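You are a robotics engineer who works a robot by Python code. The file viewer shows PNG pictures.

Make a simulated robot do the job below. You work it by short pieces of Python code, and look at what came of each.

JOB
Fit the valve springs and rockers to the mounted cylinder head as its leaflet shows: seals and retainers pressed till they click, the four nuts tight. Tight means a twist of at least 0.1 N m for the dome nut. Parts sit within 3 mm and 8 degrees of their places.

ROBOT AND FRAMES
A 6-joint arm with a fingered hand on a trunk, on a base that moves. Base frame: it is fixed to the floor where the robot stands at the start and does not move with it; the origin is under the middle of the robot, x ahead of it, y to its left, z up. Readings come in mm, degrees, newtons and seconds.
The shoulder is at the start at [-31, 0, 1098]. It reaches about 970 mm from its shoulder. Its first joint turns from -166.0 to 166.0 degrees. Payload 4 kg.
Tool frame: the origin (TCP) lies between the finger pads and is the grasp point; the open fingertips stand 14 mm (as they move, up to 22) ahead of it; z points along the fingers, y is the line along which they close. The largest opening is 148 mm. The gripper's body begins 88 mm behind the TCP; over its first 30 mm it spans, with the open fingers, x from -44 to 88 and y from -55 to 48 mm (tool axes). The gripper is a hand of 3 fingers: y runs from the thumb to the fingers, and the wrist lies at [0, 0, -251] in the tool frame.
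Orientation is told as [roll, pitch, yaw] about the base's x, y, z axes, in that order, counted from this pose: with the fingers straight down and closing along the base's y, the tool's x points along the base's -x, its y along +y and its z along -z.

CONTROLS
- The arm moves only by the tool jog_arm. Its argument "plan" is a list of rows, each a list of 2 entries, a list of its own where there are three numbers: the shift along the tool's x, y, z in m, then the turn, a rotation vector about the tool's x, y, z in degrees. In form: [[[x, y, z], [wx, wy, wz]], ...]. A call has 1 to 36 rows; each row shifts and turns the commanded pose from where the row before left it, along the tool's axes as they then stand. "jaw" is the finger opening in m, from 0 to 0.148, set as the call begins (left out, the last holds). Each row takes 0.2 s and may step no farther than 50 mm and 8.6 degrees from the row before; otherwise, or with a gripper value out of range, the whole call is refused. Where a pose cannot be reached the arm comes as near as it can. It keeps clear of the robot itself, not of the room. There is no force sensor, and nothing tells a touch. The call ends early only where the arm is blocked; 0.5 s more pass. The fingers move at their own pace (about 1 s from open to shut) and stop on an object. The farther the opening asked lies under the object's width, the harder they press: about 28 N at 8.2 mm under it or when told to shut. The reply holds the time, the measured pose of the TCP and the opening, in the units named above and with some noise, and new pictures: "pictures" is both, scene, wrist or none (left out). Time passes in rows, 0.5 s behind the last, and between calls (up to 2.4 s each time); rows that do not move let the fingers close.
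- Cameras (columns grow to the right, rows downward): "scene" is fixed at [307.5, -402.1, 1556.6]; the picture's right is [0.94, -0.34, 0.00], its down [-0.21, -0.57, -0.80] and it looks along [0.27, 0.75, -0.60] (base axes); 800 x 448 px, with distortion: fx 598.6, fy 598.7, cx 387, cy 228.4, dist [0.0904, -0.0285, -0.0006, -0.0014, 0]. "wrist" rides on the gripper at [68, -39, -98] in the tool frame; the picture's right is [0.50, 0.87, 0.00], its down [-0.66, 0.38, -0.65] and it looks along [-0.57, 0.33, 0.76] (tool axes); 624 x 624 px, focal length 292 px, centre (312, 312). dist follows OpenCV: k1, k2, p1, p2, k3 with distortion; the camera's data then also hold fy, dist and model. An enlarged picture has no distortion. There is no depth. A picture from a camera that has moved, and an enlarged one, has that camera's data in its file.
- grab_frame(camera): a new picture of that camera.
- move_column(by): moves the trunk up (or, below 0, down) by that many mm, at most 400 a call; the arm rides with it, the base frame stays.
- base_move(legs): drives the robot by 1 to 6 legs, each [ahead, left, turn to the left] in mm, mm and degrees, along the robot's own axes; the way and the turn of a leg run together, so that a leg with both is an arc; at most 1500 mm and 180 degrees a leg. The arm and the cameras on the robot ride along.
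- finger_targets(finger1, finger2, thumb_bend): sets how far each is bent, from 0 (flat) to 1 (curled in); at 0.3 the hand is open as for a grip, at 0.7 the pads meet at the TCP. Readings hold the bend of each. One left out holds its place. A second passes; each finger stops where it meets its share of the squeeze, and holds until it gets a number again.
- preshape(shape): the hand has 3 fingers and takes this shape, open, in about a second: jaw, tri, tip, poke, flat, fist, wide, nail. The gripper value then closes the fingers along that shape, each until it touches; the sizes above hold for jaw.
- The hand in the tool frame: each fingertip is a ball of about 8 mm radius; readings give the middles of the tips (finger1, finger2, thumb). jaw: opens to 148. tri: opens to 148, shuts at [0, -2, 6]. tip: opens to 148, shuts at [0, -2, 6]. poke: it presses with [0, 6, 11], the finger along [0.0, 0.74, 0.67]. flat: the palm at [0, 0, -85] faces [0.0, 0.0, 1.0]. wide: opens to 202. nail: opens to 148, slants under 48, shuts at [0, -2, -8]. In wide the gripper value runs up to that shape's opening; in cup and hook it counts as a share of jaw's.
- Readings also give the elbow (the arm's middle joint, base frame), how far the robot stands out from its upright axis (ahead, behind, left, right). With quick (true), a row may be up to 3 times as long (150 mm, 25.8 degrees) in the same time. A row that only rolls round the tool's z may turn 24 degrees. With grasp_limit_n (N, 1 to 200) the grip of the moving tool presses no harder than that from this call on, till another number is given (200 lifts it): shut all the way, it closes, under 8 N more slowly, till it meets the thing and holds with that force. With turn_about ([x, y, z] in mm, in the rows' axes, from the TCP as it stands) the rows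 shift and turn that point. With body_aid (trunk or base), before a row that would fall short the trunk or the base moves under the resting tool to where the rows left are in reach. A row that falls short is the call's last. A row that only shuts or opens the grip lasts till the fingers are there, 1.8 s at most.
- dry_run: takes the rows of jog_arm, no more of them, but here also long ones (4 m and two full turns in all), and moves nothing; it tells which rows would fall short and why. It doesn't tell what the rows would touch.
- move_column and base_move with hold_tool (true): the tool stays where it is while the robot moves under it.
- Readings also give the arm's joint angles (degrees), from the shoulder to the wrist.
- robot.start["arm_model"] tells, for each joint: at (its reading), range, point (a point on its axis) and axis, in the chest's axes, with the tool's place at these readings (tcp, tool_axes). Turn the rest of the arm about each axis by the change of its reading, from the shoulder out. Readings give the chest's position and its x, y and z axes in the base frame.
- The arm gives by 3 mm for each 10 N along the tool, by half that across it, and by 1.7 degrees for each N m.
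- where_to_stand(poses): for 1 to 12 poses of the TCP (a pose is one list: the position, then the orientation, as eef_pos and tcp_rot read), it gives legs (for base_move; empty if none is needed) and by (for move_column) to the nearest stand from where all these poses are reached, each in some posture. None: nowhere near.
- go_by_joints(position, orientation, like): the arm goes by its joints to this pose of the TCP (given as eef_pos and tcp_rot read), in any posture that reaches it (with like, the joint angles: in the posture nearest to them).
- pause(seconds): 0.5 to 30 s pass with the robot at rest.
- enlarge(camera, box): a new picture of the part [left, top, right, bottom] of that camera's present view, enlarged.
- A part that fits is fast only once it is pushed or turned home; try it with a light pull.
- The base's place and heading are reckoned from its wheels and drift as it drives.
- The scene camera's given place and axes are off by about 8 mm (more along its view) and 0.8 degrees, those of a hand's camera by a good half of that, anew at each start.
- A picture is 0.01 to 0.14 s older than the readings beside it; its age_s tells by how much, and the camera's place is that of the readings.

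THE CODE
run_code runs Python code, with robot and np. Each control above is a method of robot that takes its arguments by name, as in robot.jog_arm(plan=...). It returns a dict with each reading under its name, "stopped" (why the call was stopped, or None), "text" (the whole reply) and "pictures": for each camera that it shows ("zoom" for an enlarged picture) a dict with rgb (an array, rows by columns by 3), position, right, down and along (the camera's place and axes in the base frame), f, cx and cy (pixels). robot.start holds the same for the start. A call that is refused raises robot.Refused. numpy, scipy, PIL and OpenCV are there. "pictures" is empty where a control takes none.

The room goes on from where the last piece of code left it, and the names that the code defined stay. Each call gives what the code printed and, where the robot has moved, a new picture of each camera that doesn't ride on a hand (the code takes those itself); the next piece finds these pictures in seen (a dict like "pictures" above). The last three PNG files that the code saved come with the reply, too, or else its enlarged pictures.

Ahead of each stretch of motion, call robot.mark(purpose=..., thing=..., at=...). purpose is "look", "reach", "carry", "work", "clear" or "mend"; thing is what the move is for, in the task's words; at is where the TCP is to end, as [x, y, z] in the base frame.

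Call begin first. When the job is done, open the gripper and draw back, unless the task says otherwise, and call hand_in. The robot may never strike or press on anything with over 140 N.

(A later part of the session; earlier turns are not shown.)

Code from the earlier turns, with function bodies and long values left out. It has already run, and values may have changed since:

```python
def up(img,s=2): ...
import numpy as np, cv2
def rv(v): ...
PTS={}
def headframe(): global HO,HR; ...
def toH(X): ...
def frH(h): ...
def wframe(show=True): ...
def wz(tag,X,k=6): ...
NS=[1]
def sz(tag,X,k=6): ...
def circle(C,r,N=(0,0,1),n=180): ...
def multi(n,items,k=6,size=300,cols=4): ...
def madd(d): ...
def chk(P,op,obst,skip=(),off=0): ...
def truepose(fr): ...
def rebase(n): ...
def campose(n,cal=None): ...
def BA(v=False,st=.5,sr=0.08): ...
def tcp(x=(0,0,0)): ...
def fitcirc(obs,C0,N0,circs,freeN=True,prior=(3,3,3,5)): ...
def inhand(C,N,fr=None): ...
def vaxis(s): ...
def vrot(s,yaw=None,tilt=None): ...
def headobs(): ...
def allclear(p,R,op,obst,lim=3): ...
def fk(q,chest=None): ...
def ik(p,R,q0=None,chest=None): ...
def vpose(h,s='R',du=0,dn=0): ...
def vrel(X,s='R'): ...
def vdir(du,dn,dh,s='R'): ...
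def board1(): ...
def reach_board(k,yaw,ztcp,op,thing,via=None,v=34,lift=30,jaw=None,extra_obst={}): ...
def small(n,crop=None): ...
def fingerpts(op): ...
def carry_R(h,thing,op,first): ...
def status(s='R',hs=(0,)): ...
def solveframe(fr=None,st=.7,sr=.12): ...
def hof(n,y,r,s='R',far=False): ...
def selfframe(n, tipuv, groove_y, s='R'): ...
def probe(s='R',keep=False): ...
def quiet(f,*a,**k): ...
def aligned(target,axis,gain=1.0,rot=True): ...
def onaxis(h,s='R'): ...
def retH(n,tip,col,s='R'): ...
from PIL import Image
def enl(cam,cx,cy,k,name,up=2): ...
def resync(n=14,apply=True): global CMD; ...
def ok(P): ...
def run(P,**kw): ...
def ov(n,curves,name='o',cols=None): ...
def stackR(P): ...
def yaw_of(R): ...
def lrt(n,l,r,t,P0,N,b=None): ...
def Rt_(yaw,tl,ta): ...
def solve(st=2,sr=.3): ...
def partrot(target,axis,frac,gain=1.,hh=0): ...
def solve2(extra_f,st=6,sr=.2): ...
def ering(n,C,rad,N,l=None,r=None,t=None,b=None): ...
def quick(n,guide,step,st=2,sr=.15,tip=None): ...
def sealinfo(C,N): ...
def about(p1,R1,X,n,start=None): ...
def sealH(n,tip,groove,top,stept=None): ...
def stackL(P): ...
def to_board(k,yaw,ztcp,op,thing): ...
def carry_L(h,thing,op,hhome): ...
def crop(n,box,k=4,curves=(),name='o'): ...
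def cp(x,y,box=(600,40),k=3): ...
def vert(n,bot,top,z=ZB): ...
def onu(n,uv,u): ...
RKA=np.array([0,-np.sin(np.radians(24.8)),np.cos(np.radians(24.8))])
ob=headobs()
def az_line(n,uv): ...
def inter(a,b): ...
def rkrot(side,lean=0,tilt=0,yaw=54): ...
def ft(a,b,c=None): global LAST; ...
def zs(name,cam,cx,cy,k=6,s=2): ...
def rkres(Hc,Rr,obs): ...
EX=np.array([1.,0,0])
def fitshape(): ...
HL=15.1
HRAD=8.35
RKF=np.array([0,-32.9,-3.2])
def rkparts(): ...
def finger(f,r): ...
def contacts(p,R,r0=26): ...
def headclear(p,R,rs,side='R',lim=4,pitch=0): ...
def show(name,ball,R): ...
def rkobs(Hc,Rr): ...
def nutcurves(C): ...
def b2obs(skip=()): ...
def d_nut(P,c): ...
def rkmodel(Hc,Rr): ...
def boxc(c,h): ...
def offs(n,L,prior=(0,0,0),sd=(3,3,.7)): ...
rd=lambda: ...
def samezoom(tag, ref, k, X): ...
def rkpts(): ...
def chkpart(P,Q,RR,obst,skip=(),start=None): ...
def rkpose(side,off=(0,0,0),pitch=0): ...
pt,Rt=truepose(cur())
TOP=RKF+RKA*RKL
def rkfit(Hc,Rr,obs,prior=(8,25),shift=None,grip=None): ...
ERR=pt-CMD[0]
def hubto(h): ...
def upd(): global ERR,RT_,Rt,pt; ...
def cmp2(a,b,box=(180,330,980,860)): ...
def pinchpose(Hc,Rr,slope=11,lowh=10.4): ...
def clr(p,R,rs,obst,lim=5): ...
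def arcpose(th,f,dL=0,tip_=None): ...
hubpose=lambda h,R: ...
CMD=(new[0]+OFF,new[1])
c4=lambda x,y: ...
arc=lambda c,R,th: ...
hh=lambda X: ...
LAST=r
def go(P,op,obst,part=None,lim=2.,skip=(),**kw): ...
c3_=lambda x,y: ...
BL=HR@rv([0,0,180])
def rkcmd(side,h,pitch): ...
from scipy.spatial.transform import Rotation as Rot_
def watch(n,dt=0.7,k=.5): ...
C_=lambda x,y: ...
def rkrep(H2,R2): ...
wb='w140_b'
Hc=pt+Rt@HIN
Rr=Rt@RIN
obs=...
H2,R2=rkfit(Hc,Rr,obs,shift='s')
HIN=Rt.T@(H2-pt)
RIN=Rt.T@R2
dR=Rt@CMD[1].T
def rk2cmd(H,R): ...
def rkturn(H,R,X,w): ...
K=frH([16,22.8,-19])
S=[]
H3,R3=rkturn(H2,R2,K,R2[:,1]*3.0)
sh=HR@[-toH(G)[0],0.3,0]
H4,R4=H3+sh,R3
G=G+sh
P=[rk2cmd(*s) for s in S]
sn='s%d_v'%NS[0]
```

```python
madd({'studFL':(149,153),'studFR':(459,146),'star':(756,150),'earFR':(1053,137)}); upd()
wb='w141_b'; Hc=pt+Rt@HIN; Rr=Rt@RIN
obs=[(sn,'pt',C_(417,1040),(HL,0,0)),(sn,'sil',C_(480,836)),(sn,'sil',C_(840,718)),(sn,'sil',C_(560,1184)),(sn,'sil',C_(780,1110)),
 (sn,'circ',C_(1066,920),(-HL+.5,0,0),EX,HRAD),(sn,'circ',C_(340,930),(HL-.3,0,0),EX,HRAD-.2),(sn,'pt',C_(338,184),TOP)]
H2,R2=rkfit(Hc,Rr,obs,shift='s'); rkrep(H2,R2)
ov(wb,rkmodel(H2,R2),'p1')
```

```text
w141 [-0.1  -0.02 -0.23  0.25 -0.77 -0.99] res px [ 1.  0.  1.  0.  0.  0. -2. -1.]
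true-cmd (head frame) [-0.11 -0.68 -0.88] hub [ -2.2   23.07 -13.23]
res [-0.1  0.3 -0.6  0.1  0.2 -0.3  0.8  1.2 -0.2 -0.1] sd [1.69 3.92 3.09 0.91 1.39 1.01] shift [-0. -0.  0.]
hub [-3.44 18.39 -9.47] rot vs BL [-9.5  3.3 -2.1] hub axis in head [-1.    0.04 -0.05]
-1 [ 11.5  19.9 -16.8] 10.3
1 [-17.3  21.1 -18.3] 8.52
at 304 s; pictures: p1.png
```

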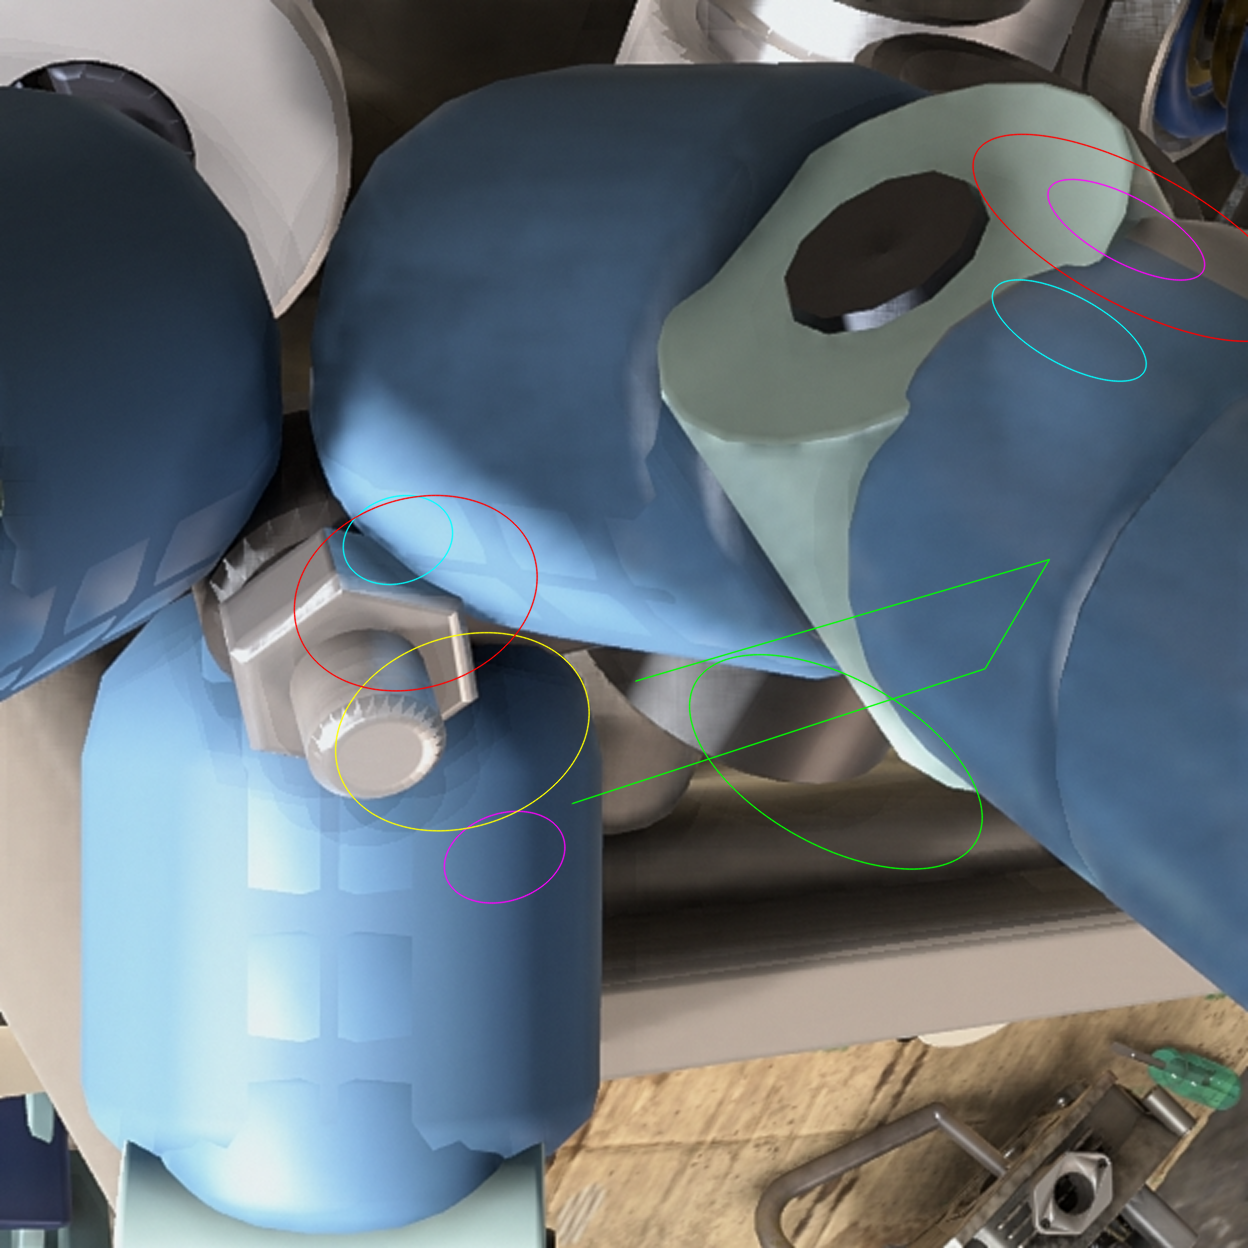

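```python
obs+=[(wb,'pt',(377,752),TOP),(wb,'circ',(592,657),(HL-.5,0,0),EX,HRAD),(wb,'circ',(700,752),(HL-.5,0,0),EX,HRAD),(wb,'circ',(810,782),(HL-.5,0,0),EX,HRAD),(wb,'sil',(882,752)),
 (wb,'circ',(930,36),(-HL,0,0),EX,HRAD-.5),(wb,'circ',(858,60),(-HL,0,0),EX,HRAD-.5),(wb,'circ',(1060,80),(-HL,0,0),EX,HRAD-.5),(wb,'circ',(1190,200),(-HL,0,0),EX,HRAD-.5)]
H2,R2=rkfit(Hc,Rr,obs,shift='s'); rkrep(H2,R2); print('adj',toH(H2+R2@(RKF+RKA*7)).round(1))
H2_,R2_=H2,R2
HIN2=Rt.T@(H2-pt); RIN2=Rt.T@R2
print(HIN,HIN2, Rot_.from_matrix(RIN.T@RIN2).as_rotvec(degrees=True).round(1))
dR=Rt@CMD[1].T
for nm,(hi,ri) in {'free':(HIN,RIN),'now':(HIN2,RIN2)}.items():
    keep=HIN,RIN; HIN,RIN=hi,ri
    for pitch in (9,6,3):
        pf,Rf=rkcmd('L',[0,22.7,-26.9],pitch); print(nm,pitch,toH(pf).round(1),allclear(pf+ERR,dR@Rf,7,ob,6))
    HIN,RIN=keep
```

```text
res [-0.3  0.2  0.9 -0.7 -0.5 -1.   0.7 -0.7 -0.2 -0.7 -0.2  0.7 -0.2 -0.   0.2  0.   1.7  1.4  0.5 -0.4] sd [0.13 0.25 0.21 0.16 0.26 0.19] shift [0.3 0.  0.3]
hub [ -1.11  22.98 -13.63] rot vs BL [-10.3   4.2  -2.5] hub axis in head [-1.    0.05 -0.07]
-1 [ 13.8  22.2 -21. ] 5.74
1 [-14.9  22.9 -22.9] 3.79
adj [-0.1 57.6 -4.1]
[-0.6  27.92 29.84] [ 0.4  27.6  30.34] [-0.7 -0.8  1.7]
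free 9 [  1.6  61.9 -12.5] ['towerFL:f0.0 4.6', 'studFL:f0.0 3.9', 'towerNL:f1.0 2.6', 'studNL:f1.1 4.2', 'stackL:f2.0 3.2']
free 6 [  1.6  62.6 -14.5] ['towerFL:f0.0 4.1', 'studFL:f0.0 4.7', 'towerNL:f1.0 2.1', 'studNL:f1.1 5.2', 'stackL:f2.0 1.1']
free 3 [  1.6  63.1 -16.6] ['towerFL:f0.0 3.6', 'studFL:f0.1 5.6', 'towerNL:f1.0 1.8', 'stackL:f2.0 -1.1']
now 9 [  1.6  62.1 -12.4] ['towerFL:f0.0 5.0', 'studFL:f0.0 4.2', 'towerNL:f1.0 2.9', 'studNL:f1.1 5.1', 'stackL:f2.0 3.2']
now 6 [  1.6  62.7 -14.5] ['towerFL:f0.0 4.4', 'studFL:f0.0 4.9', 'towerNL:f1.0 2.5', 'stackL:f2.0 1.0']
now 3 [  1.6  63.3 -16.6] ['towerFL:f0.0 4.0', 'studFL:f0.1 5.7', 'towerNL:f1.0 2.2', 'stackL:f2.0 -1.1']
at 304 s; pictures: none, as the robot has not moved
```

```python
HIN,RIN=HIN2,RIN2
def blendR(Ra,Rb,t): return Ra@rv(Rot_.from_matrix(Ra.T@Rb).as_rotvec(degrees=True)*t)
Rg=BL@rv([-9.5,0,0]); S=[]
for t,z in ((.4,-14.6),(.8,-16),(1,-18),(1,-20.5),(1,-23),(1,-24.6)):
    S.append((frH([-1.1*(1-t)-.1,22.8,z]),blendR(R2,Rg,t)))
P=[rk2cmd(*s) for s in S]
robot.mark(purpose='carry',thing='left rocker',at=[float(x) for x in P[-1][0]])
r=go(P,7,ob); print(LAST['fingertips'])
wframe(False); quiet(wz,'b',tcp([-3,16,12]),6)
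sz('v',frH([0,22.8,-18]),6); sn='s%d_v'%NS[0]
crop(sn,(560,140,960,600),3,rkmodel(*S[-1]),'o2')
multi('wrist',[(n,PTS[n]) for n in ['studFL','studFR','star','earFR']])
```

```text
rows 6 least clearance (5.5, 'towerNL:f1.0', 5)
t 305.0 pos [619.1 393.5 972.6] rot [27.6, 6.4, -176.8] grip 7.4 | meas-cmd (tool) [-0.11 -0.08  0.97] [-0.06 -0.23  0.16] stopped None
[[7.3, 5.3, 5.5], [-10.1, 5.6, 5.4], [0.3, -9.4, 5.0]]
frame w142
s53_v
at 305 s; pictures: scene, s53_v.png, o2.png, multi.png
```

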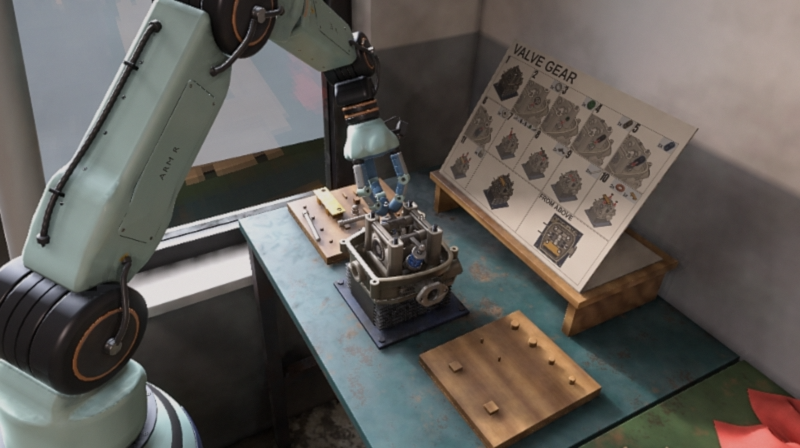

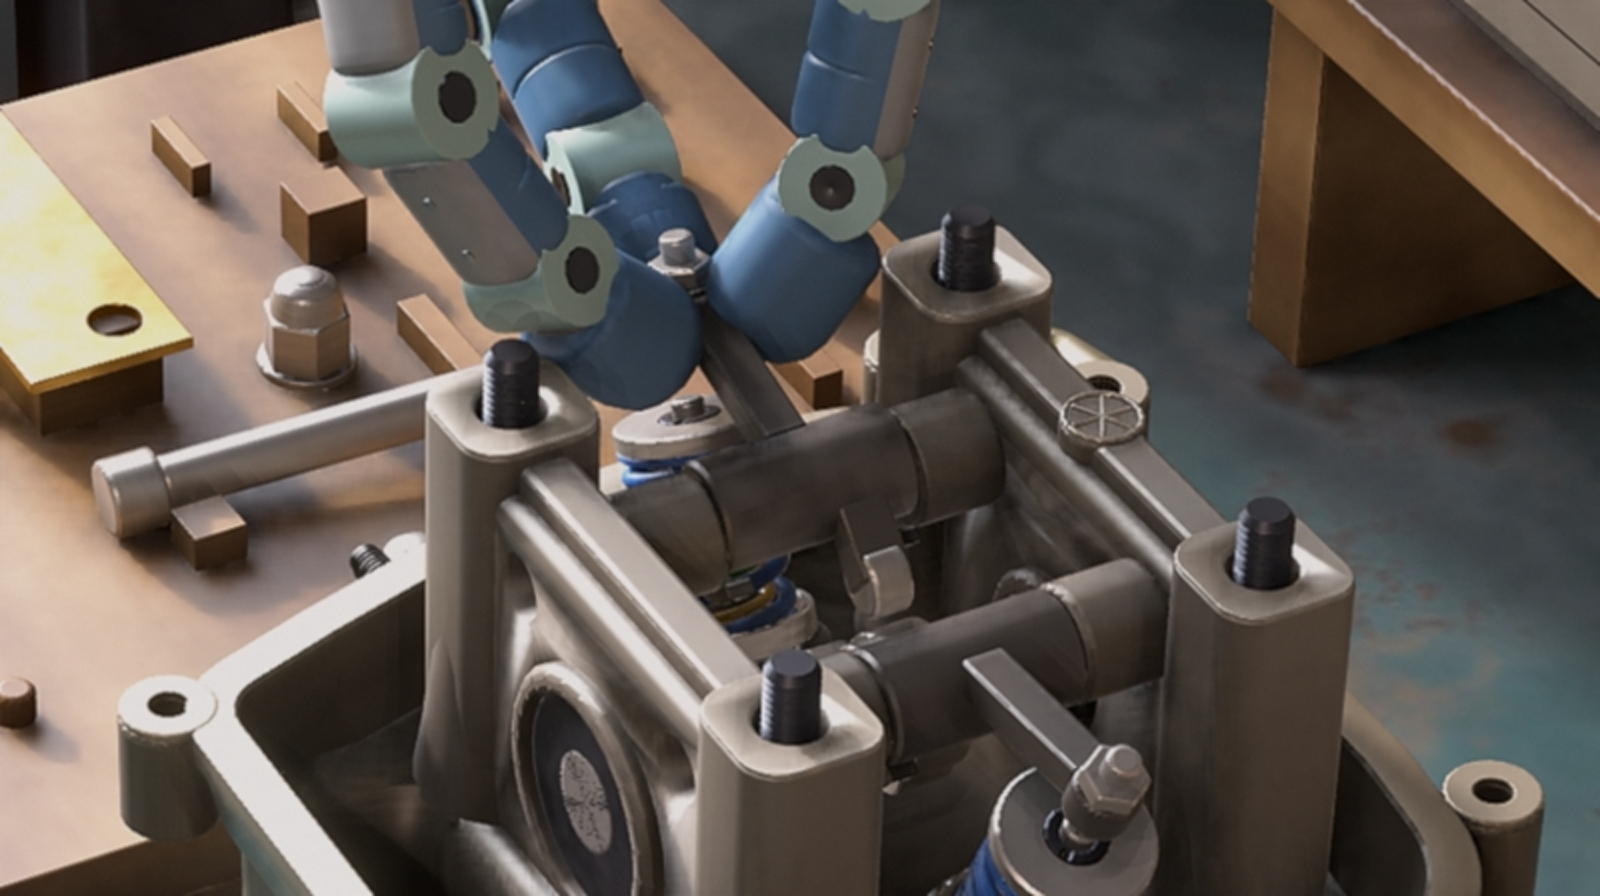

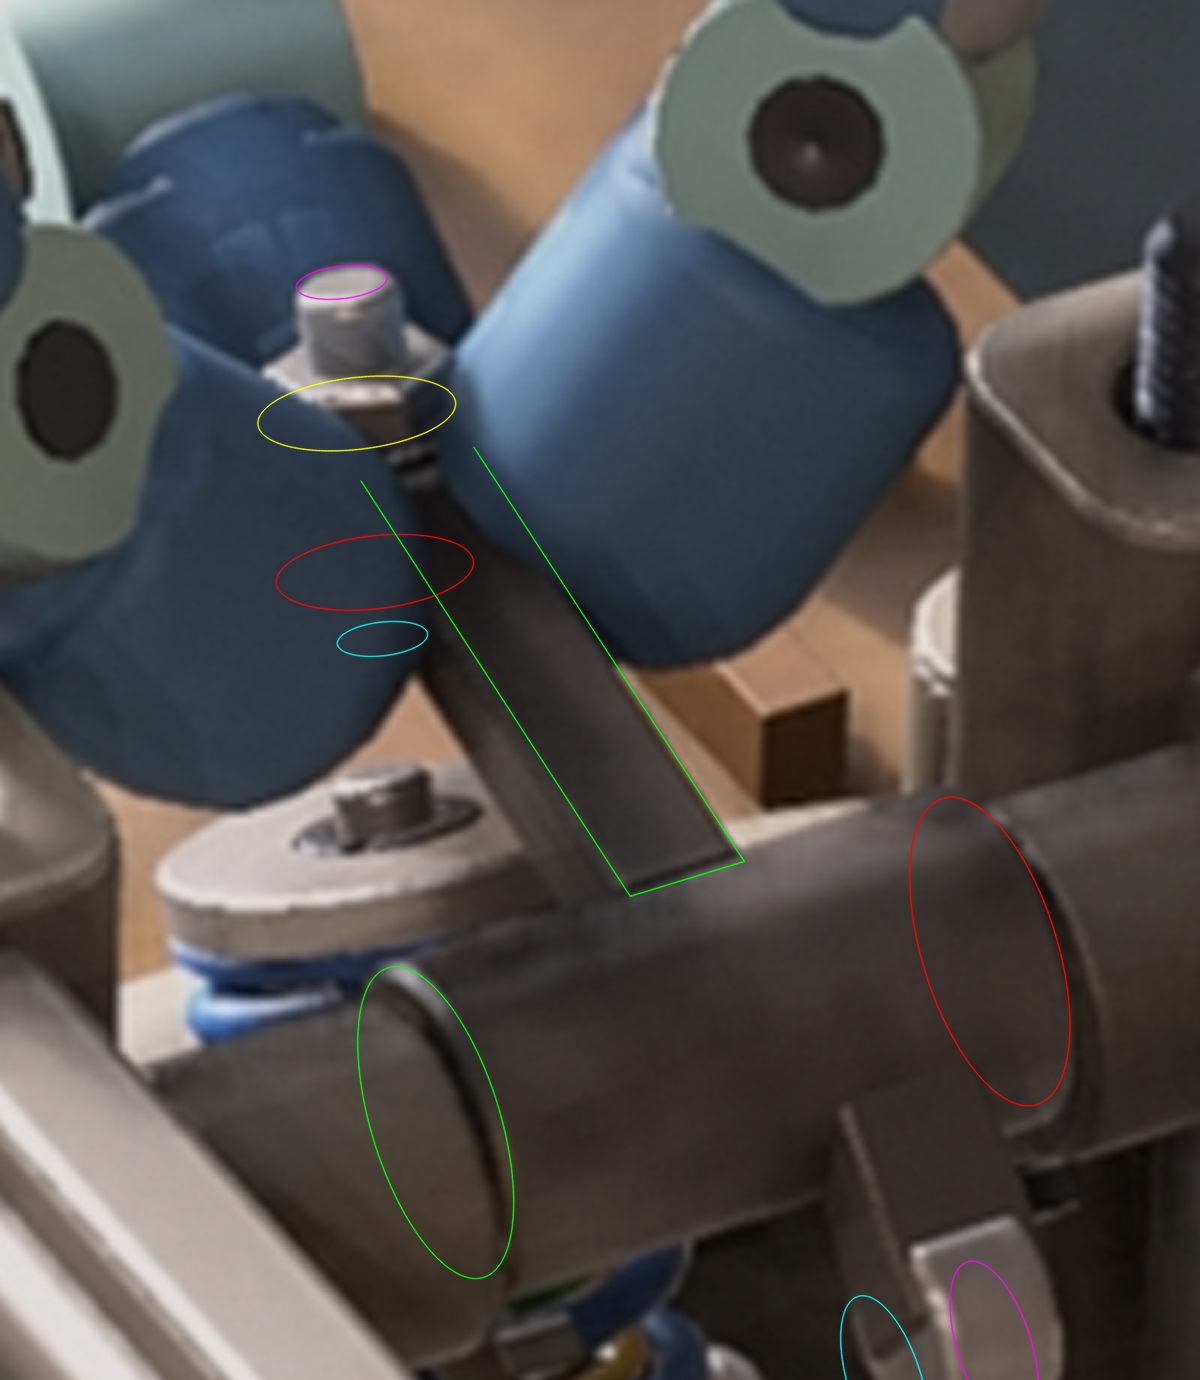

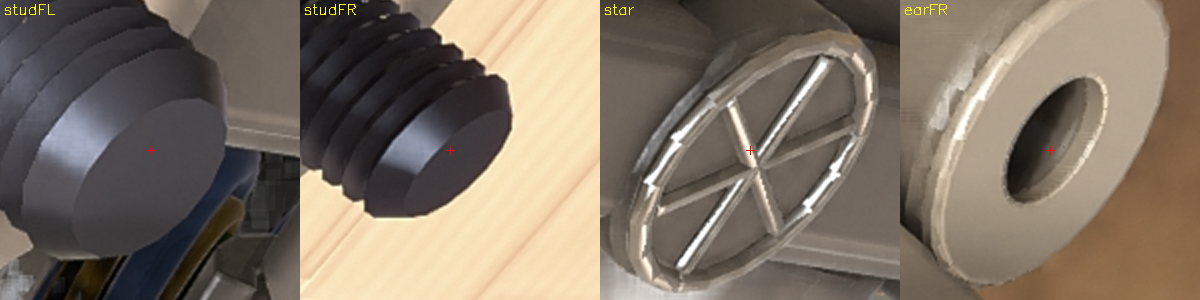

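```python
madd({'studFL':(149,176),'studFR':(457,162),'star':(755,166),'earFR':(1056,139)}); upd(); dR=Rt@CMD[1].T
S=[(frH([-.1,22.7,-26.2]),BL@rv([-8.3,0,0])),(frH([-.1,22.7,-27.1]),BL@rv([-7,0,0]))]
P=[rk2cmd(*s) for s in S]
pf,Rf=P[-1]
for op in (7,14,18): print(op,allclear(pf+ERR,dR@Rf,op,ob,5))
robot.mark(purpose='carry',thing='left rocker',at=[float(x) for x in P[-1][0]])
r=go(P,7,ob,lim=1); print(LAST['fingertips'])
sz('v',frH([0,22.8,-18]),6); sn='s%d_v'%NS[0]
crop(sn,(560,160,1060,660),2.5,rkmodel(frH([0,22.6,-26.7]),S[-1][1]),'o2')
```

```text
w142 [-0.39  0.21 -0.09  0.63 -1.35 -2.55] res px [ 1. -0.  1.  0.  0.  1. -2. -2.]
true-cmd (head frame) [-0.04 -1.8  -1.81] hub [  0.    21.61 -25.35]
7 ['towerFL:f0.0 4.5', 'studFL:f0.0 4.6', 'towerNL:f1.0 2.4', 'stackL:f2.0 1.6']
14 ['towerFL:f0.0 3.0', 'studFL:f0.0 2.3', 'towerNL:f1.0 0.9', 'studNL:f1.1 3.9', 'stackL:f2.0 1.5']
18 ['towerFL:f0.0 2.1', 'studFL:f0.0 1.2', 'towerNL:f1.0 -0.1', 'studNL:f1.0 2.8', 'stackL:f2.0 1.9']
rows 2 least clearance (4.1, 'stackL:f2.0', 1)
t 305.9 pos [617.  394.7 968.7] rot [29.9, 6.9, -176.4] grip 7.4 | meas-cmd (tool) [-1.99 -0.1   1.45] [-0.1  -0.07 -0.08] stopped None
[[7.3, 5.3, 5.5], [-10.1, 5.6, 5.4], [0.3, -9.4, 5.0]]
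s54_v
at 306 s; pictures: scene, s54_v.png, o2.png
```

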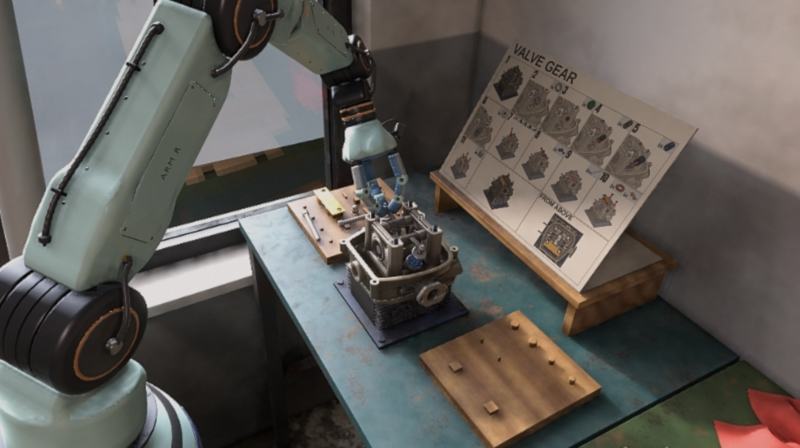

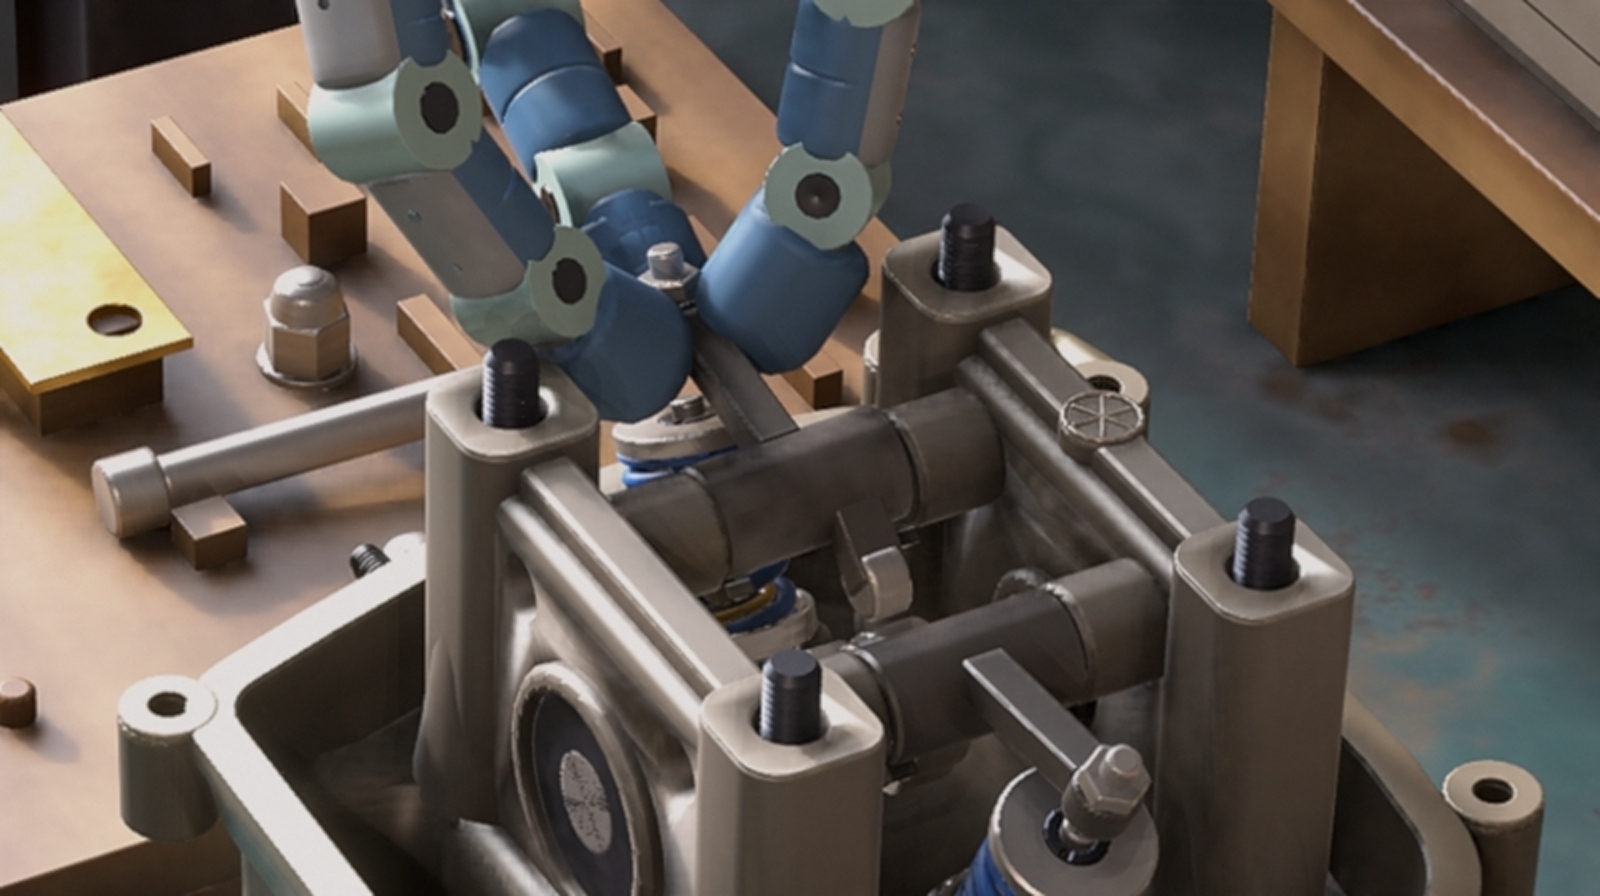

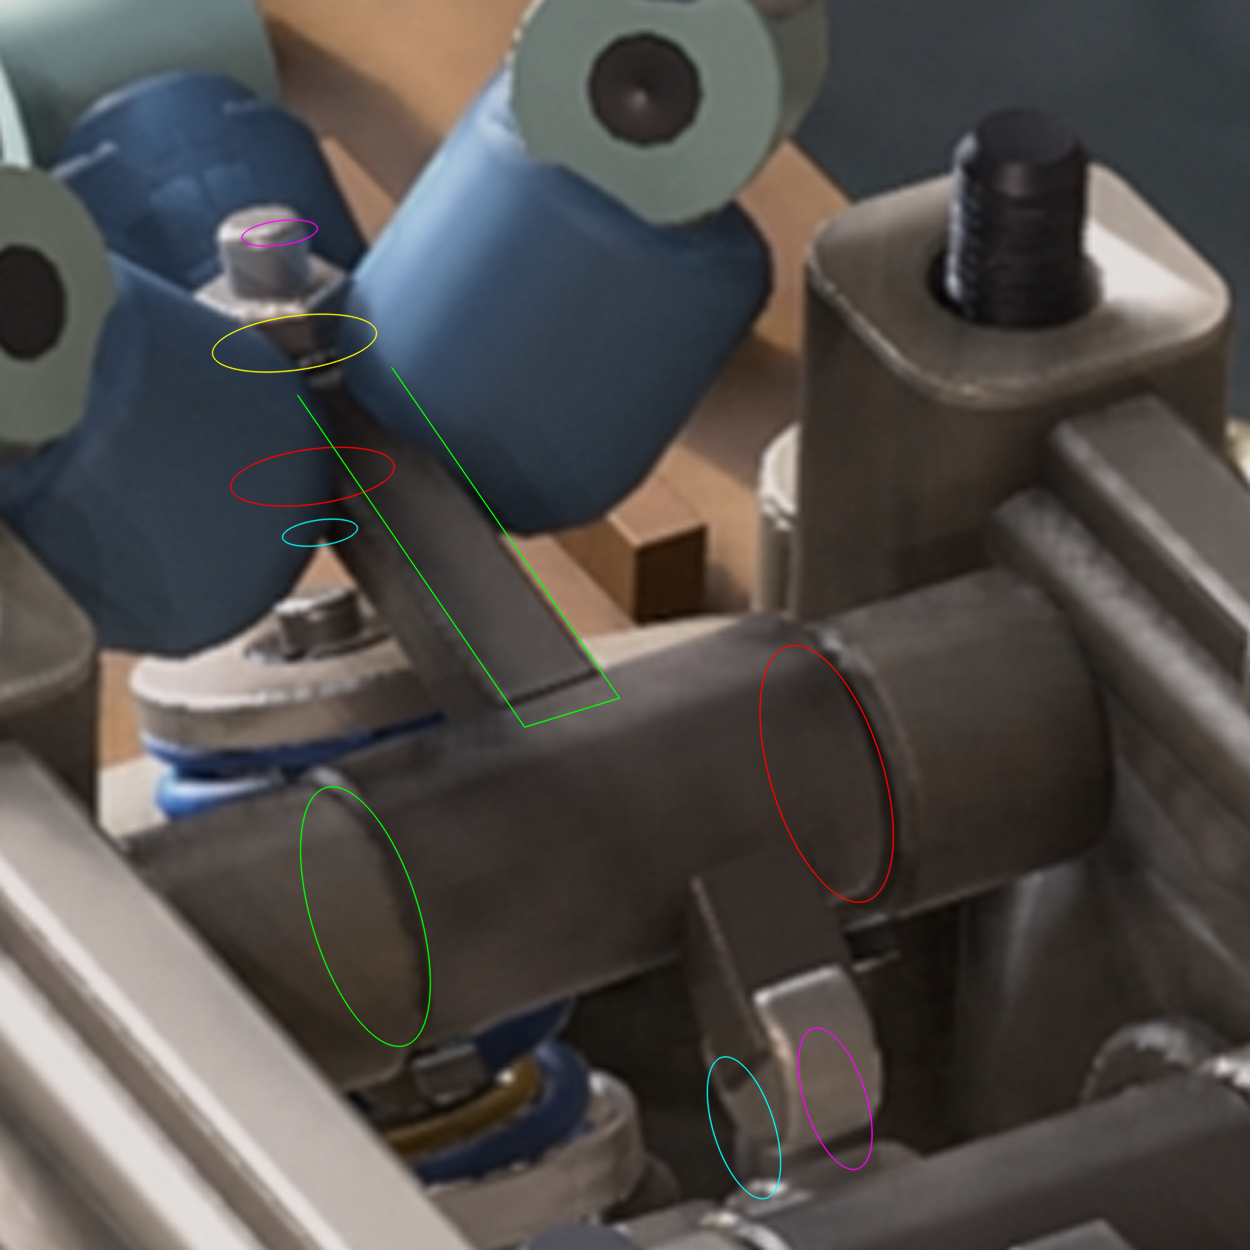

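```python
p0,Rq=CMD; ax=Rq[:,2]; sh=HR@[.9,0,0]
robot.mark(purpose='clear',thing='left rocker',at=[float(x) for x in p0+sh-ax*14])
r=run([(p0+sh*.5,Rq)],jaw=0.014,grasp_limit_n=6); print(LAST['fingertips'])
P=[(p0+sh-ax*d,Rq) for d in (1,3,7,14)]
r=go(P,14,ob,lim=1); print(LAST['fingertips'])
sz('v',frH([0,22.8,-18]),6); sn='s%d_v'%NS[0]
crop(sn,(560,160,1060,660),2.5,rkmodel(frH([0,22.6,-26.7]),BL),'o2')
```

```text
t 306.8 pos [617.  394.7 968.9] rot [29.9, 6.9, -176.5] grip 12.5 | meas-cmd (tool) [-2.41  0.06  1.25] [-0.11 -0.12  0.  ] stopped None
[[11.3, 7.0, 6.0], [-11.8, 7.0, 5.2], [0.3, -12.0, 4.8]]
rows 4 least clearance (4.2, 'towerNL:f1.0', 0)
t 308.1 pos [616.8 401.5 982.1] rot [29.9, 6.9, -176.5] grip 14.4 | meas-cmd (tool) [-1.03  0.72  0.49] [-0.11 -0.12  0.  ] stopped None
[[11.7, 8.3, 6.2], [-11.8, 7.0, 5.2], [0.4, -14.4, 4.9]]
s55_v
at 308 s; pictures: scene, s55_v.png, o2.png
```

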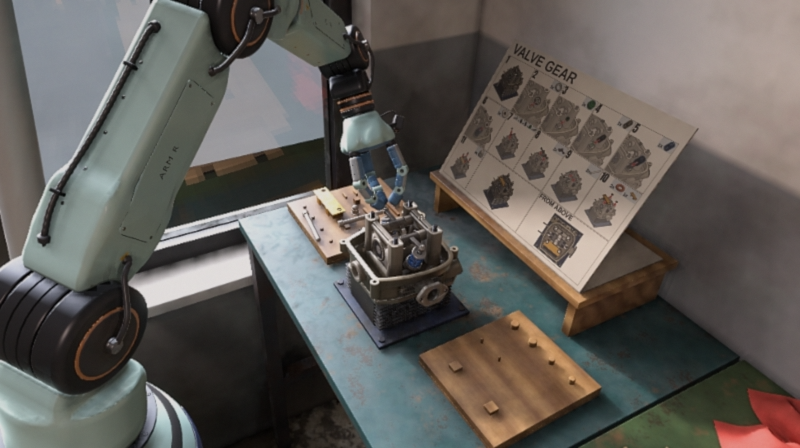

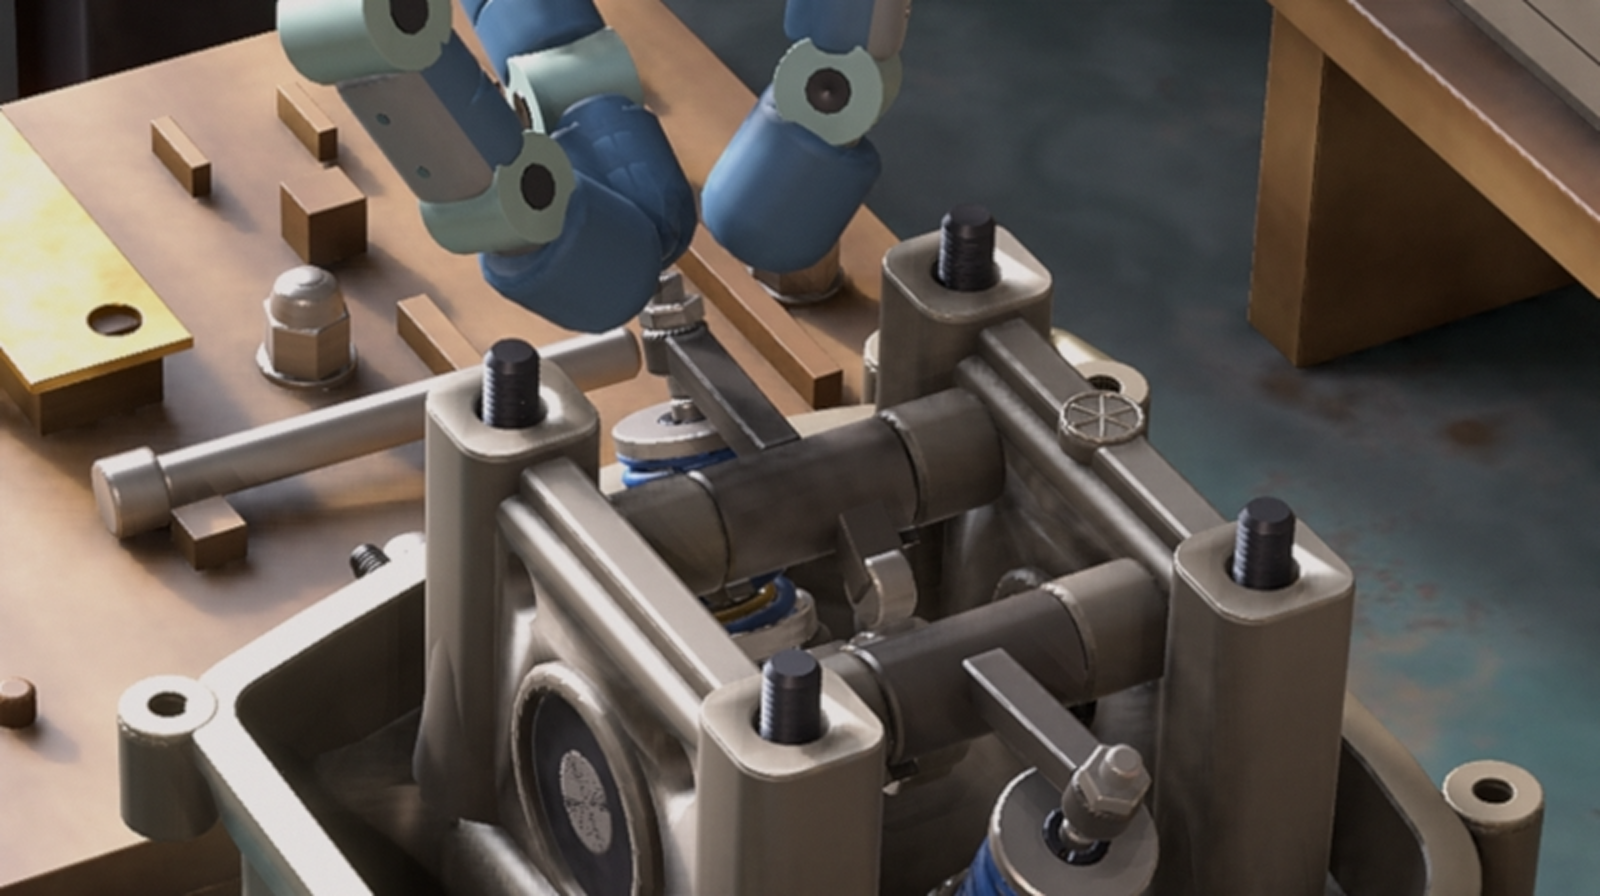

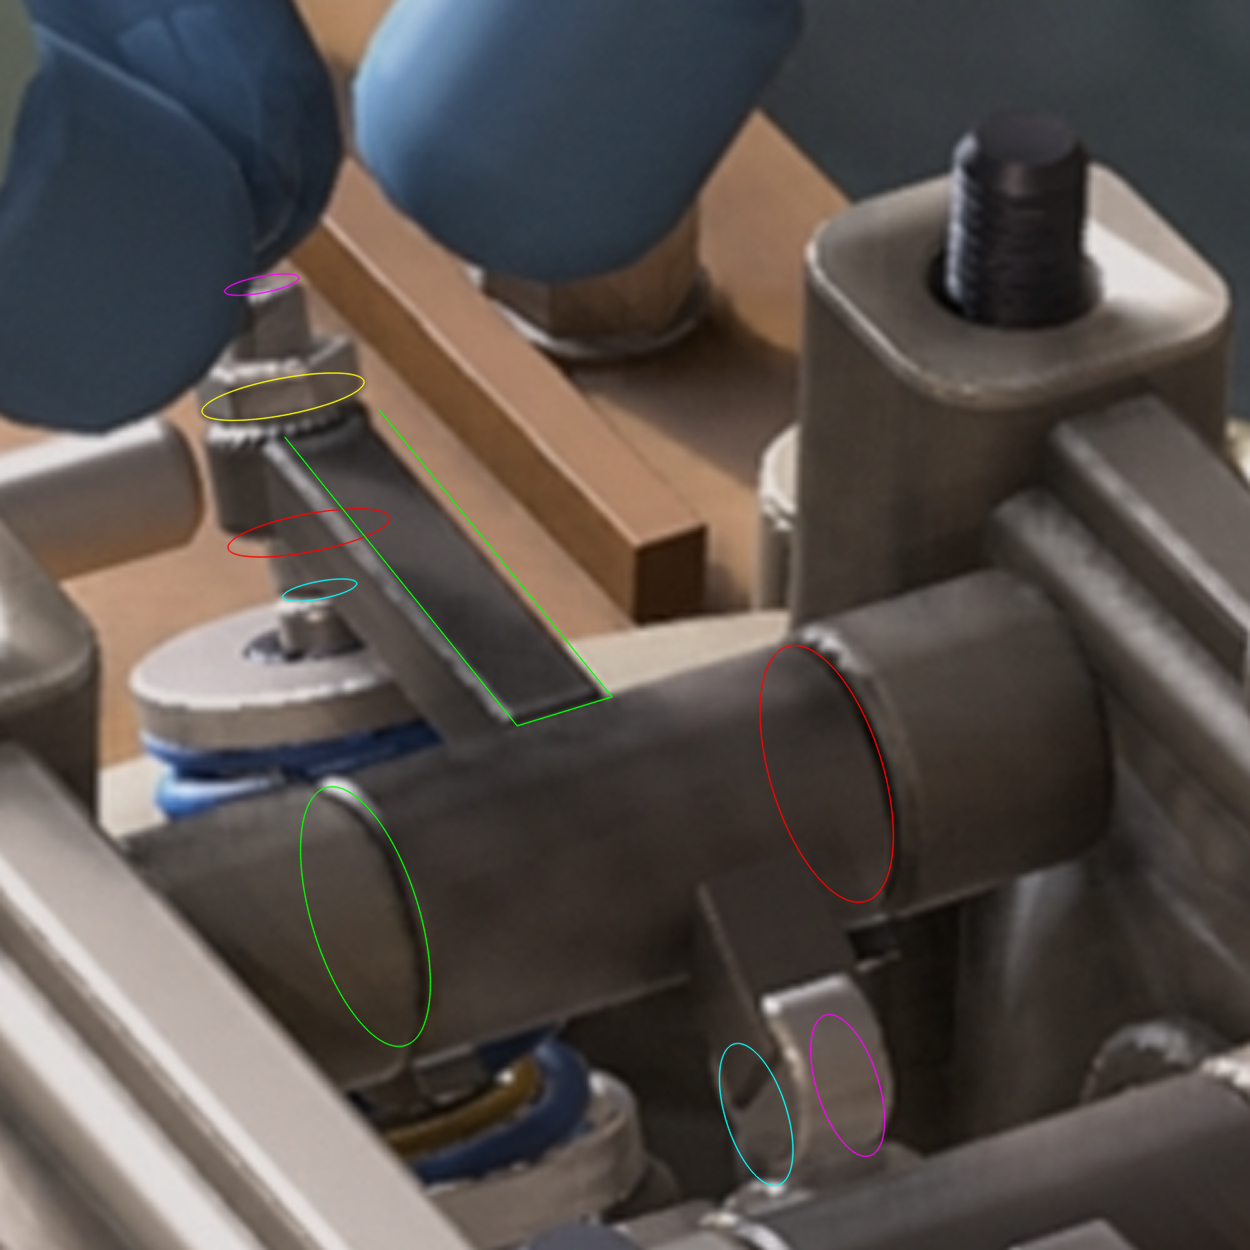

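```python
ob['rockerL']=rkobs(frH([0,22.6,-26.7]),BL); o2=dict(ob); o2.update(b2obs(()))
print(list(ob.keys()), list(b2obs(()).keys()))
sz('nw',frH([-43,0,-30]),6); n1='s%d_nw'%NS[0]
ux=HR[:,0]
ov(n1,[circle(frH([-43,22.7,-26.7]),4.5,ux),circle(frH([-43,-23.3,-26.7]),4.5,ux)],'p1')
r=robot.enlarge(camera='scene',box=[470,150,640,245]); Image.fromarray(up(r['pictures']['zoom']['rgb']).astype(np.uint8)).save('leaf.png')
sz('sh',frH([-20,250,-160]),6)
```

```text
['towerFL', 'footFL', 'studFL', 'bossFL', 'cradleFL', 'towerFR', 'footFR', 'studFR', 'bossFR', 'cradleFR', 'wall1', 'towerNL', 'footNL', 'studNL', 'bossNL', 'cradleNL', 'towerNR', 'footNR', 'studNR', 'bossNR', 'cradleNR', 'wall-1', 'cam', 'rim', 'stackR', 'stackL', 'peg1', 'peg2', 'peg3', 'peg4', 'peg5', 'peg6', 'blk1', 'blk2', 'stand', 'standleg', 'leaflet', 'rockerR', 'rockerL'] ['board2', 'nutA', 'nutB', 'nutC', 'nutD', 'wash1', 'wash2', 'blkE', 'blk', 'bar1', 'bar2', 'adjblk1', 'hubblk1-1', 'hubblk1+1', 'adjblk2', 'hubblk2-1', 'hubblk2+1', 'peg1', 'peg2', 'peg3', 'peg4', 'plate', 'shaft1', 'shaft2', 'wall', 'table']
s56_nw
s57_sh
at 308 s; pictures: p1.png, leaf.png, s57_sh.png
```

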